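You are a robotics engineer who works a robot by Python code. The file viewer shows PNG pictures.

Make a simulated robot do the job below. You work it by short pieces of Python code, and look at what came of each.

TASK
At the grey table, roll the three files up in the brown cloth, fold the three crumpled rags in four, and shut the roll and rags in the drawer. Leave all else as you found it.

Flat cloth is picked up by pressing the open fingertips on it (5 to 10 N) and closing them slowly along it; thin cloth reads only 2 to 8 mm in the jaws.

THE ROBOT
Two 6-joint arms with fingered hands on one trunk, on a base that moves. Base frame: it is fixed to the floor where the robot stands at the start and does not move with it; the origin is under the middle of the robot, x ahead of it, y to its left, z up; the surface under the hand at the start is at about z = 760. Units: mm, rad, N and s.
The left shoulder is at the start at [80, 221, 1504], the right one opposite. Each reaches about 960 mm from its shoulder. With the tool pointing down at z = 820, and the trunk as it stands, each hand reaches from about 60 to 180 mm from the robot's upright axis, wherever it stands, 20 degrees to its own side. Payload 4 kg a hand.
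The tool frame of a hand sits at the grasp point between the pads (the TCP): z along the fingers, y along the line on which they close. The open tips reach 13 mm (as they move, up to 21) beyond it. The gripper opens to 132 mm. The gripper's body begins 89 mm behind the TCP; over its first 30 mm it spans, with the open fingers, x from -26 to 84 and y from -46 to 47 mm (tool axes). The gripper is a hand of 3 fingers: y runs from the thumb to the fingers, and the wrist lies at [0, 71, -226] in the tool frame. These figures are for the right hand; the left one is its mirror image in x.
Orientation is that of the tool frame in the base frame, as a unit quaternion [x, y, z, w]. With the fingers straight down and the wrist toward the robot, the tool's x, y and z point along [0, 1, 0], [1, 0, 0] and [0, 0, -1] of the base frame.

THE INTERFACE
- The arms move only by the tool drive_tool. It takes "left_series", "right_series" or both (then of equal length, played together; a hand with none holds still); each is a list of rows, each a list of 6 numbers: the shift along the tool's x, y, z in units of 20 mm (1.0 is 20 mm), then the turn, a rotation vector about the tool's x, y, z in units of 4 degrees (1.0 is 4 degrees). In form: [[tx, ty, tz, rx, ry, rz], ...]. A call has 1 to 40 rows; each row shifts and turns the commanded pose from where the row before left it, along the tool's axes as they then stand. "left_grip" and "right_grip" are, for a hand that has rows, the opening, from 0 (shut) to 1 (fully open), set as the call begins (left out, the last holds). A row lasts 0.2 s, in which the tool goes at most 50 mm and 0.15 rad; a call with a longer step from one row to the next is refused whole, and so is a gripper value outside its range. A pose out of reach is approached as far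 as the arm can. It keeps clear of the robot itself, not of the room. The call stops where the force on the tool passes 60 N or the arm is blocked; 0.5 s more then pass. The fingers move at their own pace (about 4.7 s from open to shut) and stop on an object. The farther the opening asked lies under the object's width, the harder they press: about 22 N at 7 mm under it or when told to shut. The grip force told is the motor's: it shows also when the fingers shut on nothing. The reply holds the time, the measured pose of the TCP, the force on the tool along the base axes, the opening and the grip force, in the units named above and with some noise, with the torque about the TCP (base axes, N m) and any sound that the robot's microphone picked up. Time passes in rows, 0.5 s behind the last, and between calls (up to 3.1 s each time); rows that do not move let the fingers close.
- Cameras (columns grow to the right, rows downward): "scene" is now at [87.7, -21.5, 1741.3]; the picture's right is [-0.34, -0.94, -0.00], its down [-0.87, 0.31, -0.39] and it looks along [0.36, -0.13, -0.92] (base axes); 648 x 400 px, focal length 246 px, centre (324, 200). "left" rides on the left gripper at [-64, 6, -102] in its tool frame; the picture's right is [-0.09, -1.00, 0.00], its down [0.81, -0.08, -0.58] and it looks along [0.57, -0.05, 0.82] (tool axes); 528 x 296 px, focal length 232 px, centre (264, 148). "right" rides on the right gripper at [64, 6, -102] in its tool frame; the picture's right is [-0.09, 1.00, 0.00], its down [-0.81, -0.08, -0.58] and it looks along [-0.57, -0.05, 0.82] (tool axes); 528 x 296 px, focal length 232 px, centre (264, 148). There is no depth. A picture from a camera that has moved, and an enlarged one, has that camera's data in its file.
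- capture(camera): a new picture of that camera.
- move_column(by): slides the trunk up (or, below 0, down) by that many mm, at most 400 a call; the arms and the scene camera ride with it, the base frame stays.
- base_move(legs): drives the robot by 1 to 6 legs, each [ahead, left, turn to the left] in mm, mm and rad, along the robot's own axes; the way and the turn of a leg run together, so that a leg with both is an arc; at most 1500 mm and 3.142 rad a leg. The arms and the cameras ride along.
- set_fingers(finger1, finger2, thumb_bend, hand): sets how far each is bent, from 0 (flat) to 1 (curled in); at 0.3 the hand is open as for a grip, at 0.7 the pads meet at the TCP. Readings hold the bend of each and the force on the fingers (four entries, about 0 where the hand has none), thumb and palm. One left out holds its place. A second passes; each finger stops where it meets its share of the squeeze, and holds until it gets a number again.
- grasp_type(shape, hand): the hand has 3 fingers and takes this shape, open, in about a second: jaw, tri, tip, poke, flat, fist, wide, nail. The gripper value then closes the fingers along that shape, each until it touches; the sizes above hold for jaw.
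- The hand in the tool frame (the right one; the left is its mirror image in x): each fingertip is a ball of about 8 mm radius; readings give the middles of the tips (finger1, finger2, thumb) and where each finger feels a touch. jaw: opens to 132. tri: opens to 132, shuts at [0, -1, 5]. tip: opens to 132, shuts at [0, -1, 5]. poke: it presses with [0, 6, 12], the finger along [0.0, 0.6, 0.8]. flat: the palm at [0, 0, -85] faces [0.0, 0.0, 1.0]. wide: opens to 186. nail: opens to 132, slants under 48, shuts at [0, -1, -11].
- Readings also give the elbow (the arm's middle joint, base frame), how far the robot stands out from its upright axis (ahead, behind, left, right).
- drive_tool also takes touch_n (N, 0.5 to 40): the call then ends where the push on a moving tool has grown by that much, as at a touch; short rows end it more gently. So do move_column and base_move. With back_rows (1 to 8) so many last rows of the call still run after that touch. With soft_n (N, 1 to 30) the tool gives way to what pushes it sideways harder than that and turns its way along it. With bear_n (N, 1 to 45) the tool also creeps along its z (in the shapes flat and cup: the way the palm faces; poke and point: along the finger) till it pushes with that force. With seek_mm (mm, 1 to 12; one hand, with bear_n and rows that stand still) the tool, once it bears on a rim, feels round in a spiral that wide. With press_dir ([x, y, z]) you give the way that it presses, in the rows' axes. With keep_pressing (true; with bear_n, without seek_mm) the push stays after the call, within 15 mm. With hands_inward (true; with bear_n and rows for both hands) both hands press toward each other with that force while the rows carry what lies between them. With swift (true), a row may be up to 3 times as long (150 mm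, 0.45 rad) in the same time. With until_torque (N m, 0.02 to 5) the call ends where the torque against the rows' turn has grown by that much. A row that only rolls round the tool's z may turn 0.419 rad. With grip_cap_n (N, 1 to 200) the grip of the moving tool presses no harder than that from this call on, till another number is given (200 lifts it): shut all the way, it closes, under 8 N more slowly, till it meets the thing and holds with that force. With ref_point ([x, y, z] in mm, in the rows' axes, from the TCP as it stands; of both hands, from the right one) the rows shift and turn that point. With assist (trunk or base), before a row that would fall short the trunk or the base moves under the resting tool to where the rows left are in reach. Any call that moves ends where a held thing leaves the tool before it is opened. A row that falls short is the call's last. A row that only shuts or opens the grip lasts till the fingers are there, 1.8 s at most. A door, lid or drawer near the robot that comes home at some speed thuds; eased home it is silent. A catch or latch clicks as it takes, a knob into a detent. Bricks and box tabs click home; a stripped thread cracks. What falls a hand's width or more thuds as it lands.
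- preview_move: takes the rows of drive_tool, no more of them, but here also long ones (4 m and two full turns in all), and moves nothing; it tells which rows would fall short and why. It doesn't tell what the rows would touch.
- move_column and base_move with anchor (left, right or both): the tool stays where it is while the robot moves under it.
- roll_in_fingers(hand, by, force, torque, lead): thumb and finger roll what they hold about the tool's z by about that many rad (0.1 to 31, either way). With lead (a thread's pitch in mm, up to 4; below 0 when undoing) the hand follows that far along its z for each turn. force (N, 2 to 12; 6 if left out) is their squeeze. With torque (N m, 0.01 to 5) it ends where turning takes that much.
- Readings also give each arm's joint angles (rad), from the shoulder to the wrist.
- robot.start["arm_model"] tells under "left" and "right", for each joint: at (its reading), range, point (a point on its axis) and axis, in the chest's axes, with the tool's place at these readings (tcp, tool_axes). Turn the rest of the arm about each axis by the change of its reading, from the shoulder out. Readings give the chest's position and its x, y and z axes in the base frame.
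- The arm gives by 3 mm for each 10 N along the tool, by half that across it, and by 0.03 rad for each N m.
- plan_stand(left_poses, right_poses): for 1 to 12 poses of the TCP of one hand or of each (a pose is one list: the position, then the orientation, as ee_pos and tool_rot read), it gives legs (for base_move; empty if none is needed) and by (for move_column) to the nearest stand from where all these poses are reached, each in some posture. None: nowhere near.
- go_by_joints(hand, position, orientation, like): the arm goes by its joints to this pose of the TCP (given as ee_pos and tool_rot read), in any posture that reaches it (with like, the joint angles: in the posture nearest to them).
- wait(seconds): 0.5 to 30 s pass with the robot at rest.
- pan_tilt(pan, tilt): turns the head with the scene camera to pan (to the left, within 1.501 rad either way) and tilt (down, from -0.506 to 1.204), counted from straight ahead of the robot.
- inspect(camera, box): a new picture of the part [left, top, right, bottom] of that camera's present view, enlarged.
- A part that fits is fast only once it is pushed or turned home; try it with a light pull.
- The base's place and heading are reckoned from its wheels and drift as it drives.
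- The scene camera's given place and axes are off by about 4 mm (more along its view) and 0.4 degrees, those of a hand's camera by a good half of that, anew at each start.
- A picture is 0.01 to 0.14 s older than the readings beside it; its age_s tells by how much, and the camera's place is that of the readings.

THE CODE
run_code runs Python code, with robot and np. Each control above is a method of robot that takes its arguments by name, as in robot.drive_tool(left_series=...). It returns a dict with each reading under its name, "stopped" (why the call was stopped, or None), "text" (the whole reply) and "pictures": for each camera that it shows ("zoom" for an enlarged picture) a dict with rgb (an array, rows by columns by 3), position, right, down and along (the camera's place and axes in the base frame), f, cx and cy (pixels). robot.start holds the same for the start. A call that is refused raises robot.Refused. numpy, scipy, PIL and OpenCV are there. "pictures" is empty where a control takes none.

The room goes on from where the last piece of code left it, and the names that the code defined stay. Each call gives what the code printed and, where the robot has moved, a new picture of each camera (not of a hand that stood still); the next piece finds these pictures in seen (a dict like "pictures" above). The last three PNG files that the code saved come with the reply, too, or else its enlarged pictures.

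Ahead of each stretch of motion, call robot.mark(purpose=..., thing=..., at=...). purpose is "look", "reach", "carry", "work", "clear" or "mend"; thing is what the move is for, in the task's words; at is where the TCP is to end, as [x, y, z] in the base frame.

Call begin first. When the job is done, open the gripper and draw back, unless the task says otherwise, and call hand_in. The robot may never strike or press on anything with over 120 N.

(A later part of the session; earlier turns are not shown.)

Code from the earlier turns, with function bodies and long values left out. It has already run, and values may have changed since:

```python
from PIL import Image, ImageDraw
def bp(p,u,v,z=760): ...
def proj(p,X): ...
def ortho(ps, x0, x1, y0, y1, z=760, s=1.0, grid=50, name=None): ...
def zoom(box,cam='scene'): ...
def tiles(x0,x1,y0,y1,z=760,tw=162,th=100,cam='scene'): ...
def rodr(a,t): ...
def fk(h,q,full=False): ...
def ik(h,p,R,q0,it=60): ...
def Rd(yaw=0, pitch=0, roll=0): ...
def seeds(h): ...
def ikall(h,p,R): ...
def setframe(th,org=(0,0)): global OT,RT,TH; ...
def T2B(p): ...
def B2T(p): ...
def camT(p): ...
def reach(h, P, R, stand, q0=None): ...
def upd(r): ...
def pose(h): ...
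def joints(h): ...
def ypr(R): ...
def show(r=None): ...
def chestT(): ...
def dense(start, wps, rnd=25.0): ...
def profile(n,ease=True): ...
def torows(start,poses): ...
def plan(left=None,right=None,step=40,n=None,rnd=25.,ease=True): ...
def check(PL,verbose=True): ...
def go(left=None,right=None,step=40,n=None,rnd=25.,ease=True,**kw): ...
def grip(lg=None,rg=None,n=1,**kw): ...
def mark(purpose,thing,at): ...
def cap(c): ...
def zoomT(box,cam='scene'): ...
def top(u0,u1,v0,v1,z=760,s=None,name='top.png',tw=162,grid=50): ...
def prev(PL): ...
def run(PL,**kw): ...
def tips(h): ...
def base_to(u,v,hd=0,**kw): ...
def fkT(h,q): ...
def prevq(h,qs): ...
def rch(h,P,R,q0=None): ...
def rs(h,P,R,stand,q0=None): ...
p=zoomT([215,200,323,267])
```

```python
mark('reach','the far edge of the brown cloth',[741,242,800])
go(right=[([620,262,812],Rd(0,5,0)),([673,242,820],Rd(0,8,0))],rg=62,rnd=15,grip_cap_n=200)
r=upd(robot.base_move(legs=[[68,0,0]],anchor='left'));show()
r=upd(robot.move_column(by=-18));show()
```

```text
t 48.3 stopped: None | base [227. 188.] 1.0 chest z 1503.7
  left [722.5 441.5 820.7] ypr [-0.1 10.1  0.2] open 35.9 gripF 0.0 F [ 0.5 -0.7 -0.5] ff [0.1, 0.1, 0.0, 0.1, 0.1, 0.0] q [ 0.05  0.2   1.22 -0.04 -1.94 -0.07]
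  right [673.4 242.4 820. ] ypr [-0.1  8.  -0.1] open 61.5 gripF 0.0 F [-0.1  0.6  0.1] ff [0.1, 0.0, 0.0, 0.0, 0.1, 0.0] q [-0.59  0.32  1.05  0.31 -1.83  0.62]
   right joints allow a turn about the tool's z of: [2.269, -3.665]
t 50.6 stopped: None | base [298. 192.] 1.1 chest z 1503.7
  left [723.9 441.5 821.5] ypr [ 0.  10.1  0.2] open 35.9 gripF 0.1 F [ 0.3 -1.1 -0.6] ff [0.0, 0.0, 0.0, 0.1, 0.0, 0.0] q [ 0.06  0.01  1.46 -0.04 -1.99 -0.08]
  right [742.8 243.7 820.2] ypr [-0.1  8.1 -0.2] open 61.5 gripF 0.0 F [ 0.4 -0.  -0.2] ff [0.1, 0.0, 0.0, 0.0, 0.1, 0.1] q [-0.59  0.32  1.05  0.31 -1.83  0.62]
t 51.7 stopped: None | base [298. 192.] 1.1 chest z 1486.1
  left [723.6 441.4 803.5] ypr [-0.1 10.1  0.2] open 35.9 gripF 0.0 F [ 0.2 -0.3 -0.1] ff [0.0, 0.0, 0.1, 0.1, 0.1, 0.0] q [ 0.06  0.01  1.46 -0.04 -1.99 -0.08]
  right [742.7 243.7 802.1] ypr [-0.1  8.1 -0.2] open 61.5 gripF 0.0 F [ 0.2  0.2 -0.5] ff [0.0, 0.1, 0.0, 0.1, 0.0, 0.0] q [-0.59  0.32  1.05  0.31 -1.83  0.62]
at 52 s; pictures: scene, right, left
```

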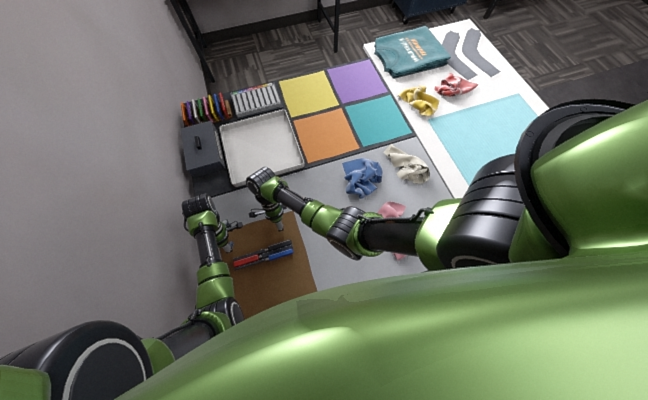

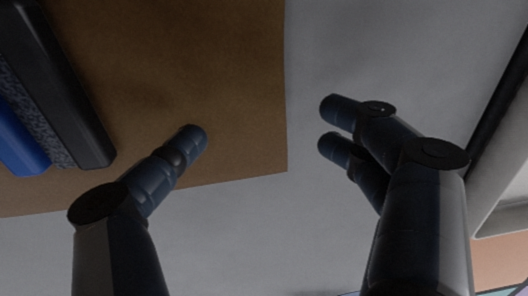

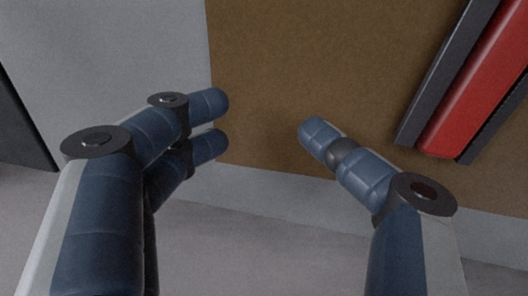

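```python
pr=camT(seen['right']);pl=camT(seen['left'])
print([bp(pr,*uv,z=762).round(1) for uv in[(285,5),(285,80),(287,171)]])
print([bp(pl,*uv,z=762).round(1) for uv in[(205,5),(210,70),(219,161)]])
top(540,800,160,520,z=766,tw=108,grid=20);
```

```text
[array([764.4, 297.2, 762. ]), array([762.6, 256.7, 762. ]), array([761. , 180.6, 762. ])]
[array([769. , 390.1, 762. ]), array([767.7, 425.9, 762. ]), array([763.2, 500.1, 762. ])]
at 52 s; pictures: top.png
```

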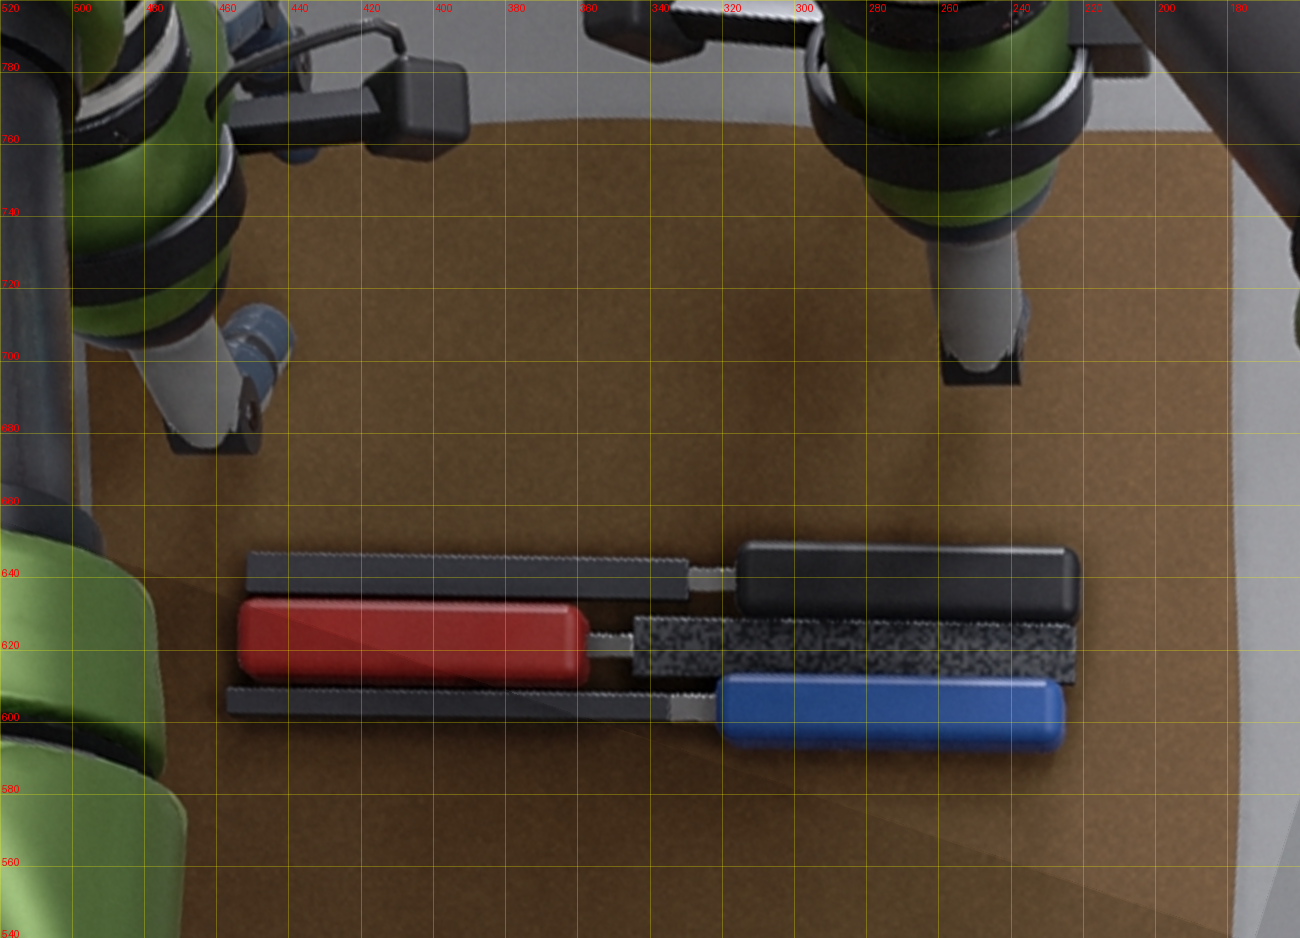

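```python
mark('reach','the far edge of the brown cloth',[741,243,774])
go(left=[([742,438,790],Rd(0,1)),([742,438,778],Rd(0,0))],right=[([740.5,243,790],Rd(0,1)),([740.5,243,778],Rd(0,0))],n=6,rnd=8,lg=24,rg=24,hold=1)
mark('work','the far edge of the brown cloth',[741,243,773])
grip(lg=24,rg=24,n=3,bear_n=7)
print(tips('left').round(1),tips('right').round(1))
```

```text
Traceback (most recent call last):
  File "code32", line 3, in <module>
    go(left=[([742,438,790],Rd(0,1)),([742,438,778],Rd(0,0))],right=[([740.5,243,790],Rd(0,1)),([740.5,243,778],Rd(0,0))],n=6,rnd=8,lg=24,rg=24,hold=1)
    ~~^^^^^^^^^^^^^^^^^^^^^^^^^^^^^^^^^^^^^^^^^^^^^^^^^^^^^^^^^^^^^^^^^^^^^^^^^^^^^^^^^^^^^^^^^^^^^^^^^^^^^^^^^^^^^^^^^^^^^^^^^^^^^^^^^^^^^^^^^^^^^^^^^
  File "code8", line 79, in go
    return run(plan(left,right,step,n,rnd,ease),**kw)
  File "code11", line 9, in run
    if b: raise RuntimeError(str(b))
          ^^^^^^^^^^^^^^^^^^^^^^^^^^
RuntimeError: ['left hand would fall short: row 3, 4 (row 3: joint 5 at its end (1 is at the shoulder); short by 4.0 mm and 0.035 rad; another posture of the arm reaches the last pose; with assist the robot looks for a place from which the rows are in reach)']
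at 52 s; pictures: scene
```

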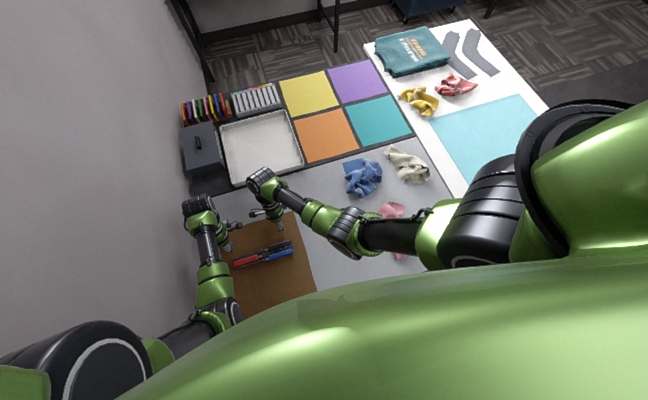

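```python
go(left=[([742,438,786],Rd(0,3.5)),([742,438,777.5],Rd(0,1))],right=[([740.5,243,790],Rd(0,2)),([740.5,243,777.5],Rd(0,0))],n=6,rnd=8,lg=24,rg=24,hold=1)
mark('work','the far edge of the brown cloth',[741,243,773])
grip(lg=24,rg=24,n=3,bear_n=7)
print(tips('left').round(1),tips('right').round(1))
```

```text
t 53.4 stopped: None | base [298. 192.] 1.1 chest z 1486.1
  left [742.6 438.  777.3] ypr [-0.   1.2  0. ] open 25.0 gripF 0.1 F [-0.2 -0.3  0.5] ff [0.1, 0.0, 0.1, 0.0, 0.2, 0.0] q [ 0.04  0.19  1.13 -0.04 -2.   -0.06]
  right [740.9 243.5 777.7] ypr [-0.2  0.2  0. ] open 23.9 gripF 0.1 F [-0.1 -0.   0. ] ff [0.0, 0.0, 0.0, 0.0, 0.0, 0.0] q [-0.55  0.47  0.72  0.36 -1.78  0.54]
   left joints allow a turn about the tool's z of: [2.967, -3.142] | right joints allow a turn about the tool's z of: [2.269, -3.665]
t 54.6 stopped: None | base [298. 192.] 1.1 chest z 1486.4
  left [742.4 437.9 774.8] ypr [-0.   1.1  0. ] open 25.2 gripF 0.0 F [-1.4 -0.3 10.9] ff [0.1, 0.1, 0.1, 0.0, 0.1, 0.1] q [ 0.04  0.21  1.1  -0.04 -1.99 -0.06]
  right [741.2 243.4 774.7] ypr [-0.1 -0.1  0.1] open 25.0 gripF 0.0 F [-0.7 -0.2  9.9] ff [0.0, 0.0, 0.0, 0.0, 0.0, 0.0] q [-0.55  0.49  0.66  0.36 -1.76  0.52]
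   left joints allow a turn about the tool's z of: [2.967, -3.142] | right joints allow a turn about the tool's z of: [2.269, -3.665]
[[762.3 425.9 770. ]
 [763.2 450.1 770.6]
 [721.9 438.3 770.5]] [[761.6 255.8 770.2]
 [761.1 231.8 769.7]
 [720.  244.2 770. ]]
at 55 s; pictures: scene, right, left
```

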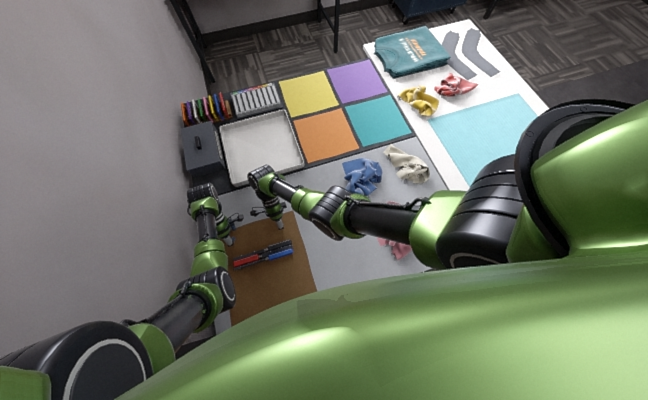

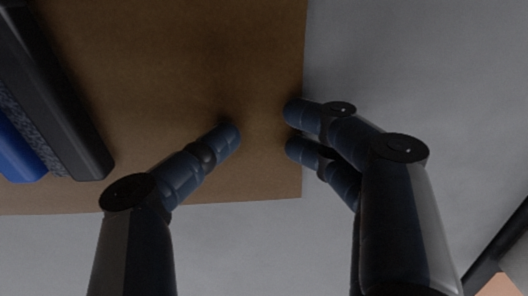

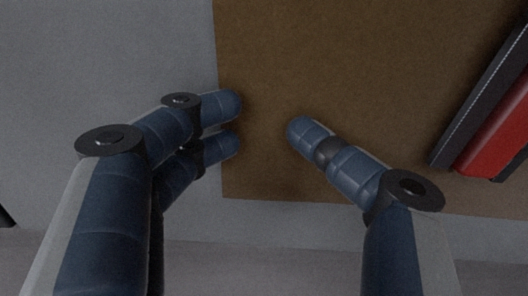

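```python
grip(lg=0,rg=0,n=8,bear_n=7)
print(tips('left').round(1),tips('right').round(1))
```

```text
t 56.8 stopped: None | base [298. 192.] 1.1 chest z 1486.1
  left [742.6 437.9 775.2] ypr [-0.   1.2 -0.1] open 0.0 gripF 22.2 F [-0.5 -2.   7.1] ff [0.0, 0.1, 0.0, 0.0, 0.1, 0.1] q [ 0.04  0.2   1.12 -0.04 -1.99 -0.06]
  right [740.8 244.1 774.9] ypr [-0.1  0.1  0.1] open 0.0 gripF 22.1 F [-1.   1.9  4.5] ff [0.2, 0.1, 0.0, 0.0, 0.0, 0.0] q [-0.55  0.48  0.68  0.36 -1.76  0.53]
   left joints allow a turn about the tool's z of: [2.967, -3.142] | right joints allow a turn about the tool's z of: [2.269, -3.665]
[[744.5 425.2 770.8]
 [743.2 449.6 770.7]
 [733.8 437.7 770.6]] [[744.7 255.8 769.5]
 [744.2 232.9 769.5]
 [733.8 244.2 771.4]]
at 57 s; pictures: scene, right, left
```

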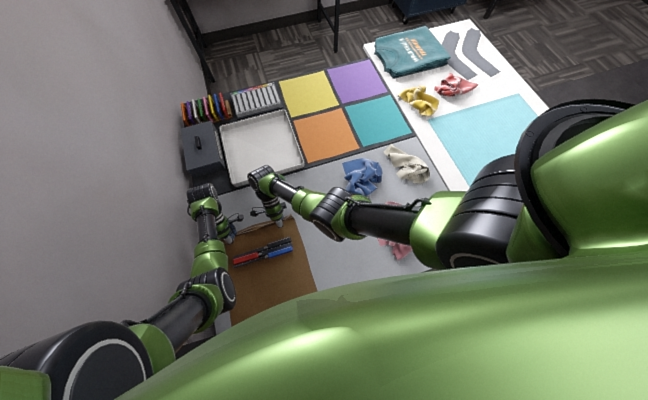

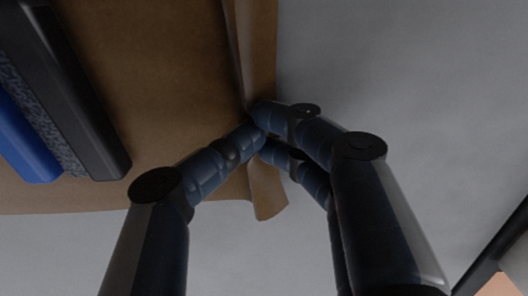

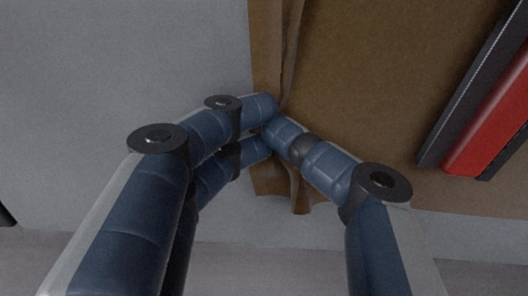

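```python
mark('work','the brown cloth, its edge over the files',[712,243,802])
go(left=[([733,438,790],Rd(0,8)),([712,438,802],Rd(0,20))],right=[([732,243,790],Rd(0,8)),([712,243,802],Rd(0,20))],n=6,rnd=12)
for cz in(1560,1530,1504,1486):
  for X in(340,370,400,430,460):
    out=[]
    for h,v in(('left',245),('right',53)):
        lo=[p for p in range(-30,31,2) if rs(h,[X,v,776],Rd(0,p),(0,0,cz))]
        hi=[p for p in range(30,111,5) if rs(h,[X-20,v,810],Rd(0,p),(0,0,cz))]
        out.append((min(lo) if lo else None,max(hi) if hi else None))
    print(cz,X,out)
```

```text
t 58.7 stopped: None | base [298. 192.] 1.1 chest z 1486.1
  left [712.4 438.1 800.6] ypr [-0.1 20.   0.3] open 0.0 gripF 21.8 F [ 0.7 -1.2 -1.3] ff [0.0, 0.0, 0.0, 0.1, 0.0, 0.0] q [ 0.06 -0.13  1.6  -0.03 -1.82 -0.08]
  right [712.3 241.5 800.3] ypr [-0.1 19.9  0.1] open 0.0 gripF 22.3 F [-0.3 -0.1 -0.4] ff [0.0, 0.1, 0.0, 0.0, 0.1, 0.0] q [-0.69  0.12  1.32  0.23 -1.71  0.71]
   left joints allow a turn about the tool's z of: [2.793, -2.967] | right joints allow a turn about the tool's z of: [2.094, -3.84]
1560 340 [(-20, 100), (-4, 85)]
1560 370 [(-14, 100), (0, 85)]
1560 400 [(-10, 95), (6, 85)]
1560 430 [(-6, 95), (12, 80)]
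1560 460 [(0, 95), (18, 80)]
1530 340 [(-26, 105), (-12, 90)]
1530 370 [(-20, 100), (-8, 90)]
1530 400 [(-16, 105), (-2, 90)]
1530 430 [(-12, 105), (4, 90)]
1530 460 [(-6, 105), (10, 90)]
1504 340 [(0, 110), (-18, 100)]
1504 370 [(0, 105), (-12, 100)]
1504 400 [(-22, 110), (-8, 100)]
1504 430 [(-16, 110), (-2, 95)]
1504 460 [(-12, 110), (4, 95)]
1486 340 [(4, 95), (-20, 105)]
1486 370 [(4, 105), (-16, 105)]
1486 400 [(4, 110), (-12, 100)]
1486 430 [(-20, 110), (-6, 100)]
1486 460 [(-14, 110), (0, 100)]
at 59 s; pictures: scene, right, left
```

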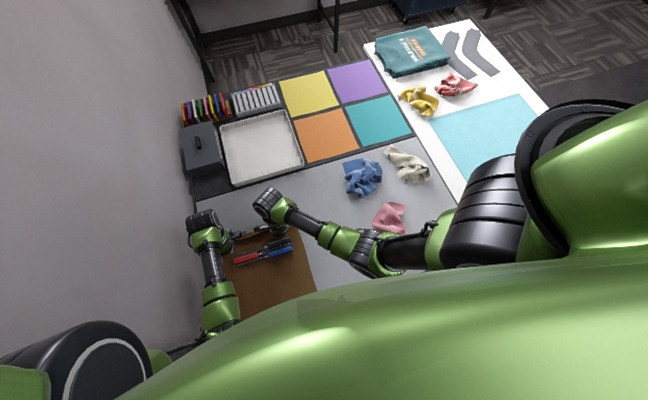

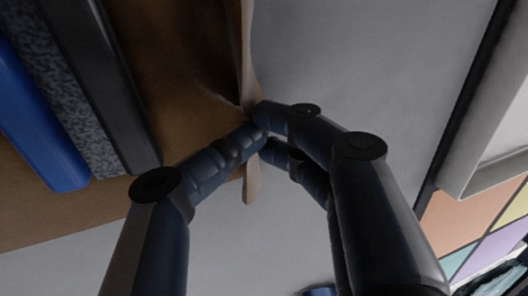

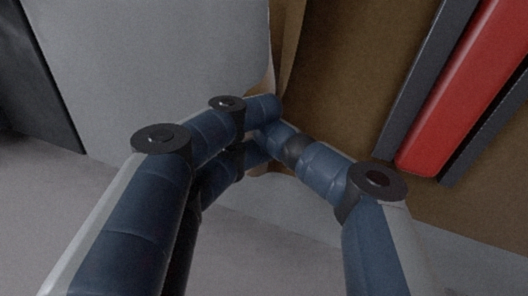

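```python
mark('work','the brown cloth, its edge over the files',[580,242,800])
r=upd(robot.move_column(by=18))
r=upd(robot.base_move(legs=[[-85,0,0]]));show()
go(left=[([600,438,816],Rd(0,38)),([578,438,800],Rd(0,50))],right=[([600,242,816],Rd(0,38)),([578,242,800],Rd(0,50))],rnd=15,step=30)
```

```text
t 61.8 stopped: None | base [214. 189.] 1.1 chest z 1503.7
  left [629.  436.9 817.8] ypr [-0.2 19.9  0.4] open 0.0 gripF 22.0 F [ 1.1 -1.1 -1. ] ff [0.0, 0.0, 0.0, 0.0, 0.0, 0.0] q [ 0.06 -0.13  1.6  -0.03 -1.82 -0.08]
  right [628.9 240.8 818.1] ypr [-0.2 19.9  0.1] open 0.0 gripF 22.2 F [-0.4  0.4 -0.6] ff [0.0, 0.1, 0.1, 0.0, 0.0, 0.0] q [-0.69  0.12  1.33  0.23 -1.71  0.71]
t 64.0 stopped: None | base [214. 189.] 1.1 chest z 1503.7
  left [576.5 438.  801.2] ypr [-0.1 50.1  0.2] open 0.0 gripF 21.9 F [ 1.6 -2.1 -2.8] ff [0.0, 0.0, 0.0, 0.1, 0.0, 0.1] q [ 0.15 -0.5   1.71  0.03 -1.04 -0.19]
  right [576.5 241.6 800.6] ypr [ 0.2 50.2  0.2] open 0.0 gripF 22.0 F [ 0.1 -0.7  0.8] ff [0.1, 0.1, 0.1, 0.0, 0.0, 0.0] q [-1.05 -0.13  1.43 -0.16 -1.22  1.11]
   left joints allow a turn about the tool's z of: [2.793, -0.175] | right joints allow a turn about the tool's z of: [1.222, -4.538]
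at 64 s; pictures: scene, right, left
```

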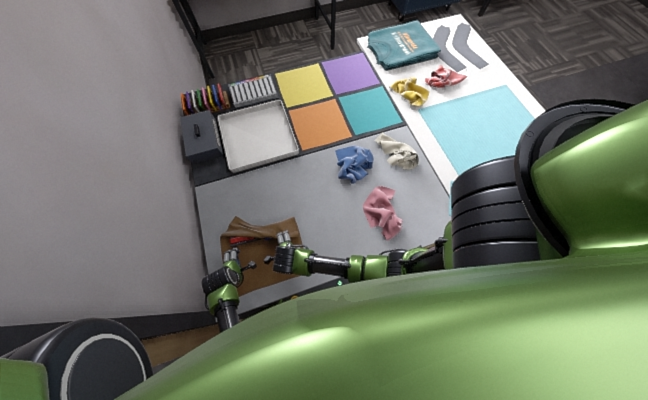

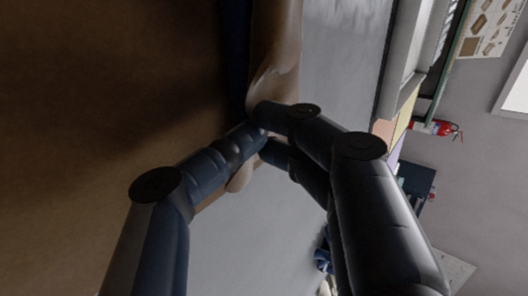

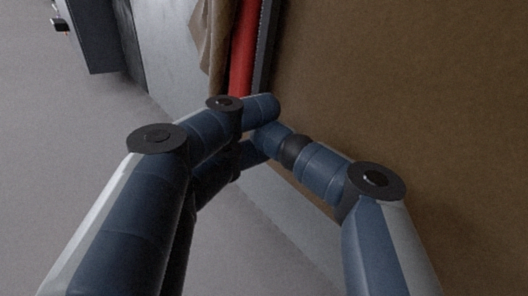

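```python
top(480,760,150,530,z=775,tw=108,grid=20);
Image.fromarray(zoom([210,205,318,272])['rgb']).resize((1296,800),Image.BICUBIC).save('a.png')
```

```text
at 69 s; pictures: top.png, a.png
```

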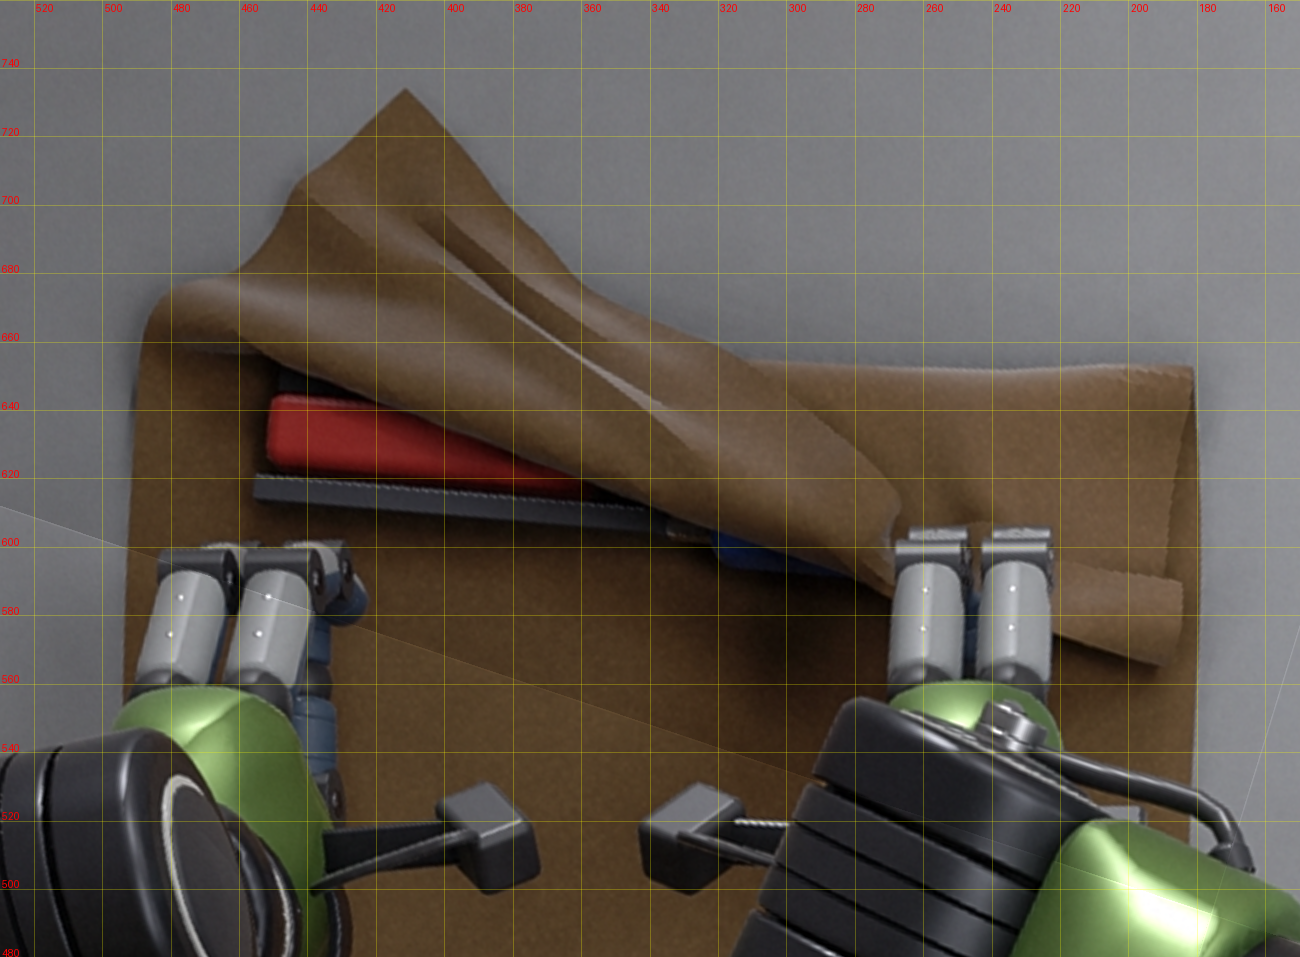

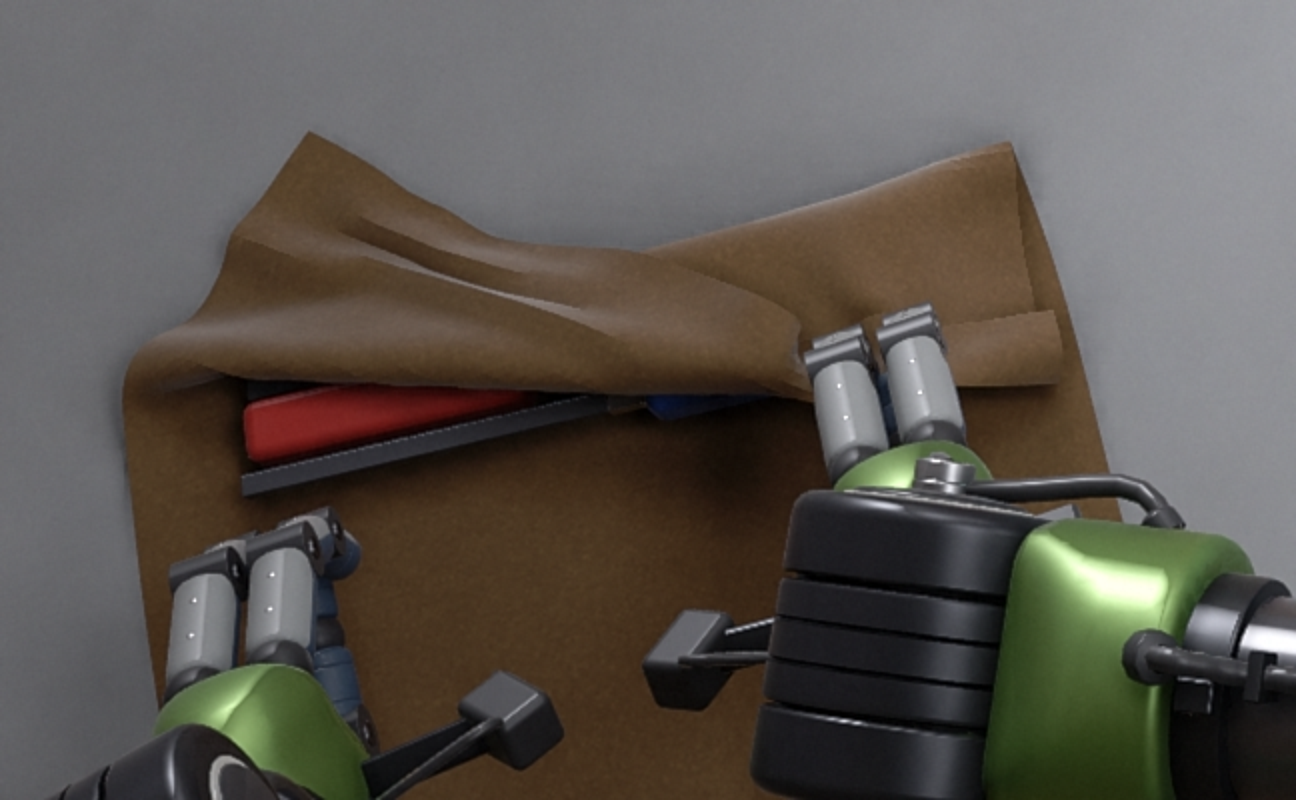

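```python
mark('mend','the left corner of the brown cloth',[703,414,800])
go(left=[([640,438,828],Rd(0,22)),([702,416,820],Rd(0,7)),([703,414,803],Rd(0,3))],lg=32,rnd=20)
pl=cap('left')
ortho(pl,640,780,340,500,z=764,s=5,grid=20,name='a.png');
```

```text
t 71.2 stopped: None | base [214. 189.] 1.1 chest z 1503.7
  left [703.2 413.8 802.1] ypr [ 0.2  3.1 -0.2] open 31.3 gripF 0.1 F [ 0.1 -0.3 -0.1] ff [0.0, 0.0, 0.0, 0.0, 0.0, 0.0] q [-0.01  0.3   1.   -0.   -1.95 -0.01]
  right [576.2 241.6 800.6] ypr [ 0.  50.   0.3] open 0.0 gripF 22.1 F [-0.1 -0.2  1.1] ff [0.0, 0.1, 0.0, 0.0, 0.0, 0.0] q [-1.05 -0.13  1.43 -0.16 -1.22  1.12]
   left joints allow a turn about the tool's z of: [2.967, -2.967]
at 71 s; pictures: scene, left, a.png
```

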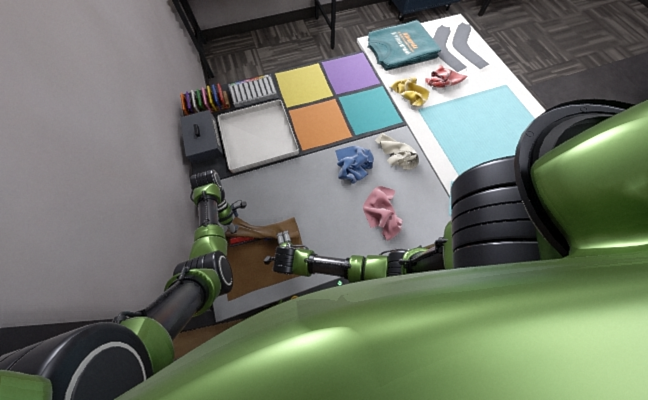

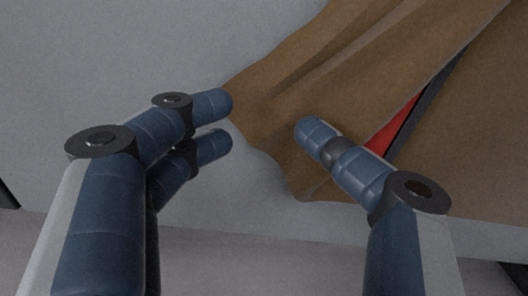

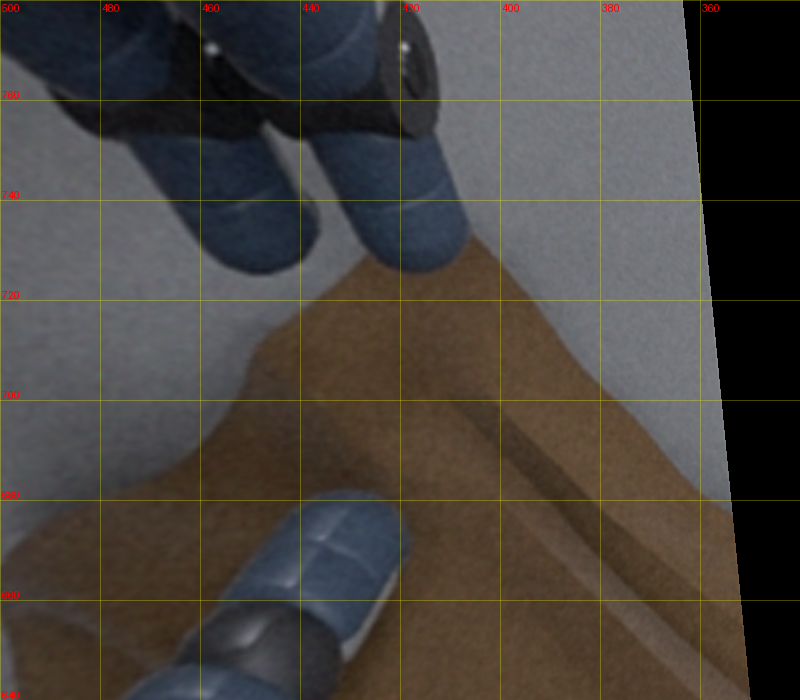

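```python
def pinch(l=None,r=None,F=7,n=None):
    # l, r: present openings; press, then close along the cloth
    a=grip(lg=l,rg=r,n=2,bear_n=F)
    o=max(l or 0,r or 0)
    return grip(lg=None if l is None else 0,rg=None if r is None else 0,n=n or int(o/5.6+3),bear_n=F)
go(left=[([699,414,778],Rd(0,0))],n=4)
pinch(l=32)
print(tips('left').round(1))
go(left=[([690,420,800],Rd(0,8))],n=4)
Image.fromarray(zoom([176,60,352,200],'left')['rgb']).save('a.png')
```

```text
t 75.6 stopped: None | base [214. 189.] 1.1 chest z 1503.7
  left [699.  414.  778.3] ypr [-0.4 -0.   0.2] open 31.3 gripF 0.0 F [ 0.  -0.2  0.2] ff [0.1, 0.0, 0.1, 0.1, 0.1, 0.1] q [-0.01  0.38  0.8  -0.01 -1.88 -0.01]
  right [576.4 241.5 800.5] ypr [ 0.  50.   0.3] open 0.0 gripF 21.8 F [ 0.5 -0.1  0.2] ff [0.0, 0.0, 0.0, 0.1, 0.0, 0.1] q [-1.05 -0.13  1.43 -0.16 -1.22  1.12]
   left joints allow a turn about the tool's z of: [2.967, -2.967]
t 76.5 stopped: None | base [214. 189.] 1.1 chest z 1503.8
  left [699.7 413.9 775.1] ypr [-0.4  0.1  0.2] open 31.3 gripF 0.1 F [0.4 0.3 4.3] ff [0.0, 0.1, 0.1, 0.0, 0.1, 0.1] q [-0.01  0.39  0.77 -0.01 -1.86 -0.01]
  right [576.1 241.5 800.6] ypr [ 0.  50.   0.3] open 0.0 gripF 22.1 F [0.3 0.1 0.3] ff [0.0, 0.0, 0.1, 0.0, 0.0, 0.1] q [-1.05 -0.13  1.43 -0.16 -1.22  1.12]
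   left joints allow a turn about the tool's z of: [2.967, -2.967]
t 78.7 stopped: None | base [214. 189.] 1.1 chest z 1503.7
  left [699.7 413.9 775.4] ypr [-0.4 -0.   0.2] open 0.0 gripF 22.3 F [-0.6 -1.   7. ] ff [0.0, 0.0, 0.1, 0.0, 0.0, 0.0] q [-0.01  0.4   0.76 -0.01 -1.86 -0.01]
  right [576.1 241.4 800.6] ypr [ 0.  50.   0.3] open 0.0 gripF 21.5 F [0.6 0.4 1. ] ff [0.1, 0.1, 0.0, 0.0, 0.1, 0.0] q [-1.05 -0.13  1.43 -0.16 -1.22  1.12]
   left joints allow a turn about the tool's z of: [2.967, -2.967]
[[705.2 401.7 769.9]
 [703.4 425.8 771. ]
 [692.4 414.1 771. ]]
t 80.1 stopped: None | base [214. 189.] 1.1 chest z 1503.7
  left [689.4 420.2 797.7] ypr [ 0.1  7.8 -0.1] open 0.0 gripF 21.9 F [ 0.6 -0.3  0. ] ff [0.0, 0.1, 0.0, 0.0, 0.0, 0.1] q [ 0.    0.2   1.15 -0.01 -1.91 -0.02]
  right [576.9 241.8 800.2] ypr [ 0.  50.   0.3] open 0.0 gripF 22.2 F [-0.   0.2  0.7] ff [0.0, 0.0, 0.1, 0.0, 0.1, 0.0] q [-1.05 -0.13  1.43 -0.16 -1.22  1.11]
   left joints allow a turn about the tool's z of: [2.967, -2.967]
at 80 s; pictures: scene, left, a.png
```

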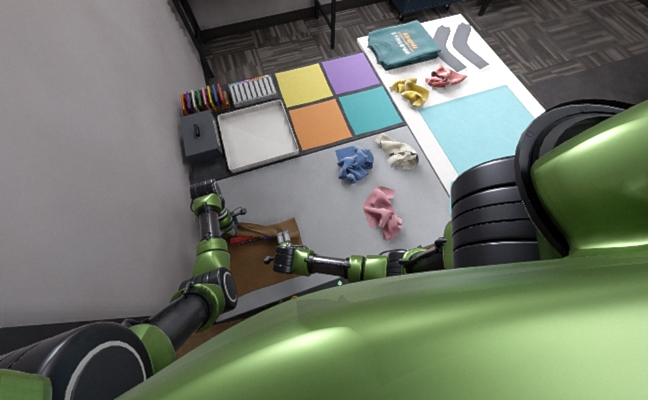

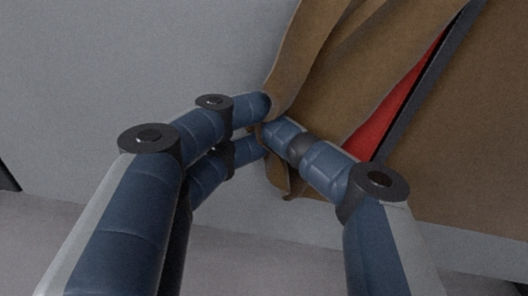

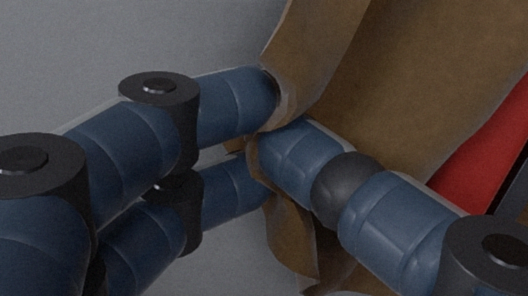

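```python
mark('work','the brown cloth, its edge over the files',[578,452,800])
go(left=[([672,440,820],Rd(0,16)),([625,450,826],Rd(0,30)),([580,452,801],Rd(0,50))],rnd=20,step=28)
top(480,760,150,530,z=775,tw=108,grid=20);
```

```text
t 82.9 stopped: None | base [214. 189.] 1.1 chest z 1503.7
  left [580.3 451.  800.8] ypr [-0.1 49.8  0.2] open 0.0 gripF 22.0 F [ 1.8 -1.6 -2.3] ff [0.0, 0.2, 0.0, 0.0, 0.0, 0.1] q [ 0.22 -0.48  1.7   0.04 -1.05 -0.26]
  right [576.5 241.9 800.4] ypr [ 0.  50.   0.3] open 0.0 gripF 21.8 F [ 0.1 -0.1  0.6] ff [0.0, 0.0, 0.0, 0.1, 0.0, 0.1] q [-1.05 -0.13  1.43 -0.16 -1.22  1.11]
   left joints allow a turn about the tool's z of: [2.618, 0.0]
at 83 s; pictures: scene, left, top.png
```

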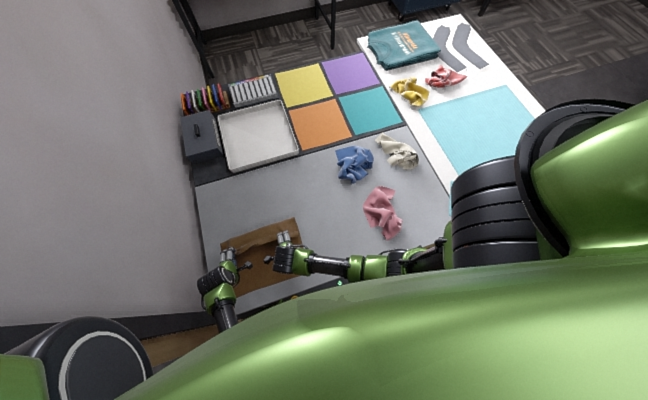

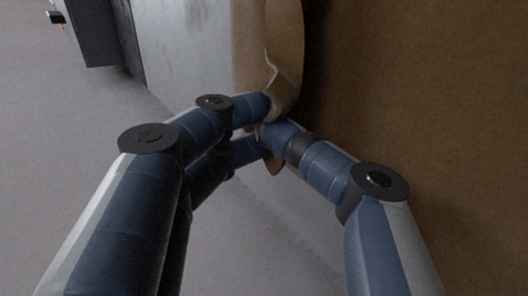

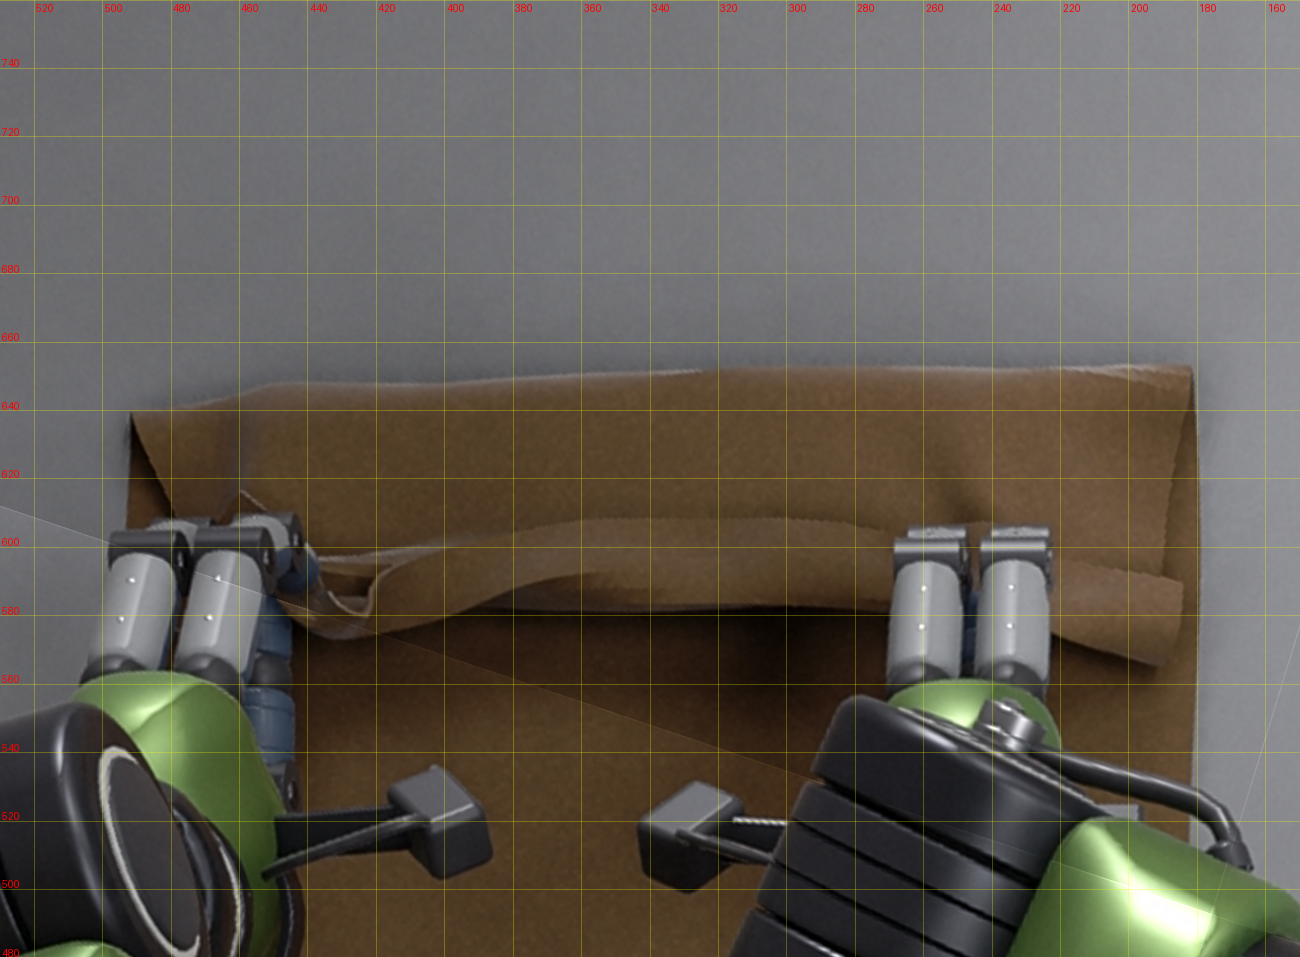

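```python
mark('work','the brown cloth, its edge over the files',[540,242,786])
go(left=[([544,450,786],Rd(0,24))],right=[([540,242,786],Rd(0,24))],step=22)
top(380,700,150,530,z=770,tw=108,grid=20);
```

```text
t 85.2 stopped: None | base [214. 189.] 1.1 chest z 1503.7
  left [544.  450.5 785.6] ypr [ 0.2 24.3 -0.2] open 0.0 gripF 22.3 F [ 1.  -1.5 -1. ] ff [0.1, 0.0, 0.0, 0.0, 0.0, 0.1] q [ 0.16 -0.36  1.69 -0.04 -1.6  -0.17]
  right [540.1 241.7 786.3] ypr [-0.1 24.2 -0. ] open 0.0 gripF 22.0 F [0.7 0.2 0.6] ff [0.1, 0.1, 0.1, 0.1, 0.1, 0.0] q [-0.89 -0.05  1.42  0.22 -1.54  0.89]
   left joints allow a turn about the tool's z of: [2.618, -1.571] | right joints allow a turn about the tool's z of: [1.745, -4.014]
at 85 s; pictures: scene, right, left, top.png
```

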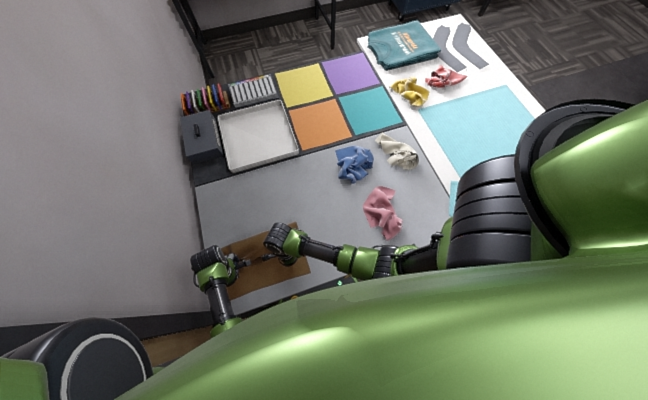

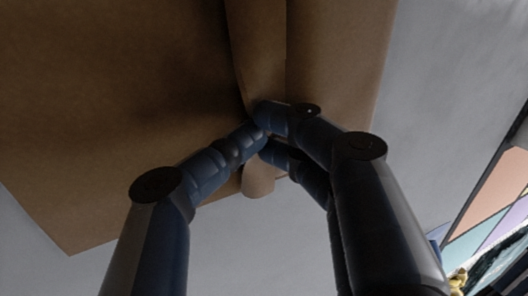

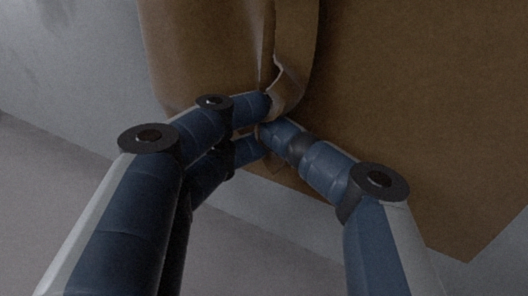

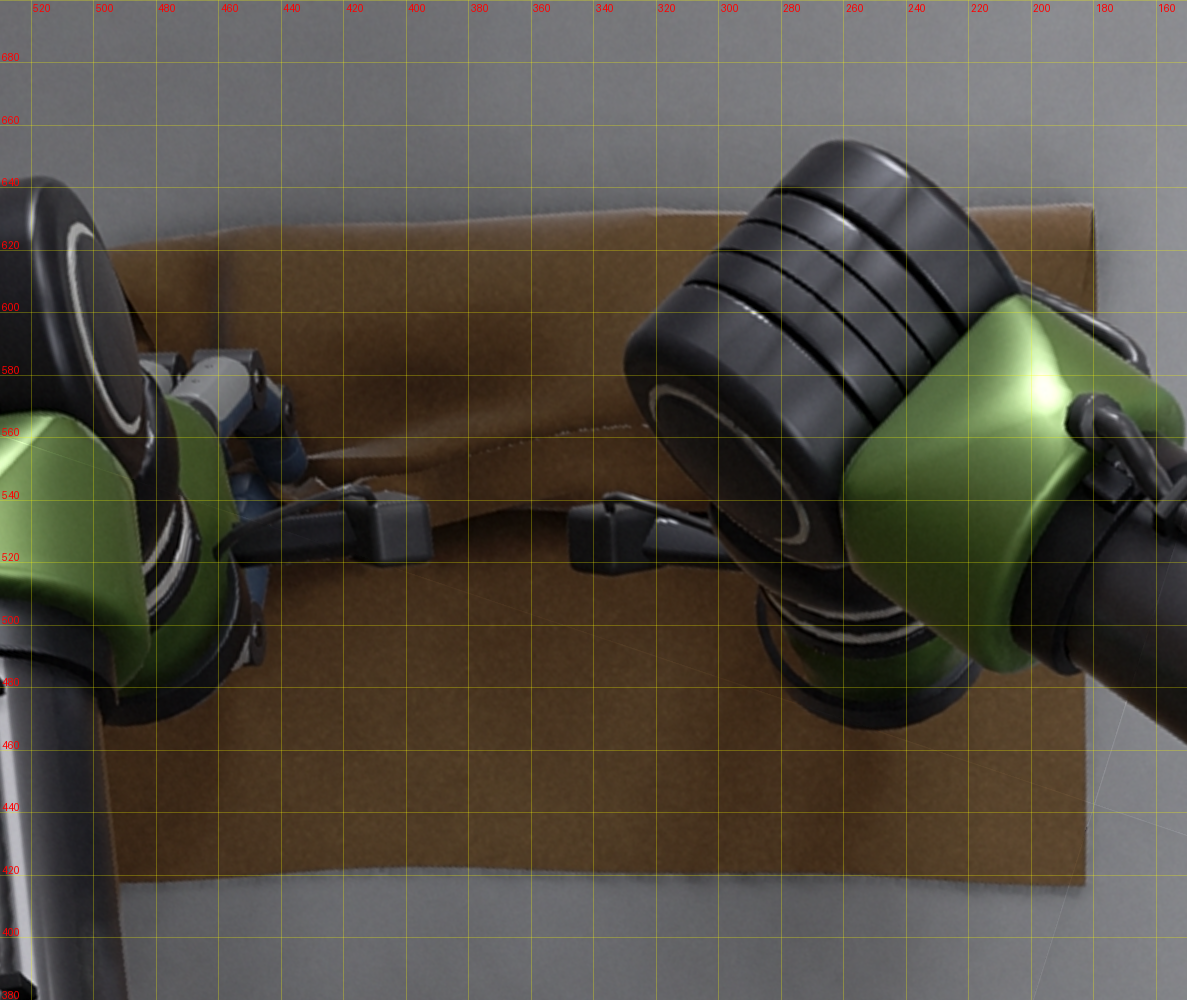

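```python
mark('clear','the brown cloth',[540,242,812])
go(left=[([543,450,782],Rd(0,20))],right=[([539,242,782],Rd(0,20))],n=4,lg=78,rg=86)
mark('reach','the files in the brown cloth',[602,248,815])
go(left=[([542,448,812],Rd(0,14)),([602,432,815],Rd(0,6))],right=[([538,243,812],Rd(0,14)),([602,248,815],Rd(0,6))],step=22,rnd=18)
top(380,700,150,530,z=770,tw=108,grid=20);
```

```text
t 86.7 stopped: None | base [214. 189.] 1.1 chest z 1504.1
  left [546.7 449.6 789.3] ypr [ 0.  19.5  0.4] open 75.2 gripF 0.1 F [ 6.6 -0.2 19.6] ff [0.0, 0.0, 0.1, 0.0, 9.7, 0.1] q [ 0.14 -0.3   1.66 -0.06 -1.71 -0.15]
  right [542.3 244.6 790.1] ypr [-0.3 18.8  0.4] open 83.4 gripF 0.0 F [ 7.1 -0.4 23.6] ff [0.0, 0.1, 0.1, 0.0, 12.2, 0.0] q [-0.84 -0.01  1.39  0.28 -1.62  0.84]
   left joints allow a turn about the tool's z of: [2.793, -1.745] | right joints allow a turn about the tool's z of: [1.745, -4.014]
left 6 rows; bad [4, 5] max dq 0.09 q end [ 0.04 -0.03  1.47 -0.04 -2.01 -0.07] max link v 448
t 88.6 stopped: None | base [214. 189.] 1.1 chest z 1503.7
  left [597.7 432.4 808. ] ypr [-0.   6.3 -0.4] open 77.9 gripF 0.1 F [ 0.1 -0.1 -0.1] ff [0.0, 0.1, 0.1, 0.1, 0.0, 0.0] q [ 0.05 -0.05  1.48 -0.04 -2.01 -0.08]
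  right [598.5 245.7 808. ] ypr [ 0.3  7.3 -0.3] open 85.0 gripF 0.0 F [-0.4 -0.1 -0.6] ff [0.1, 0.0, 0.1, 0.0, 0.0, 0.0] q [-0.67  0.2   1.18  0.36 -1.83  0.69]
   left joints allow a turn about the tool's z of: [2.967, -3.142] | right joints allow a turn about the tool's z of: [2.269, -3.84]
at 89 s; pictures: scene, right, left, top.png
```

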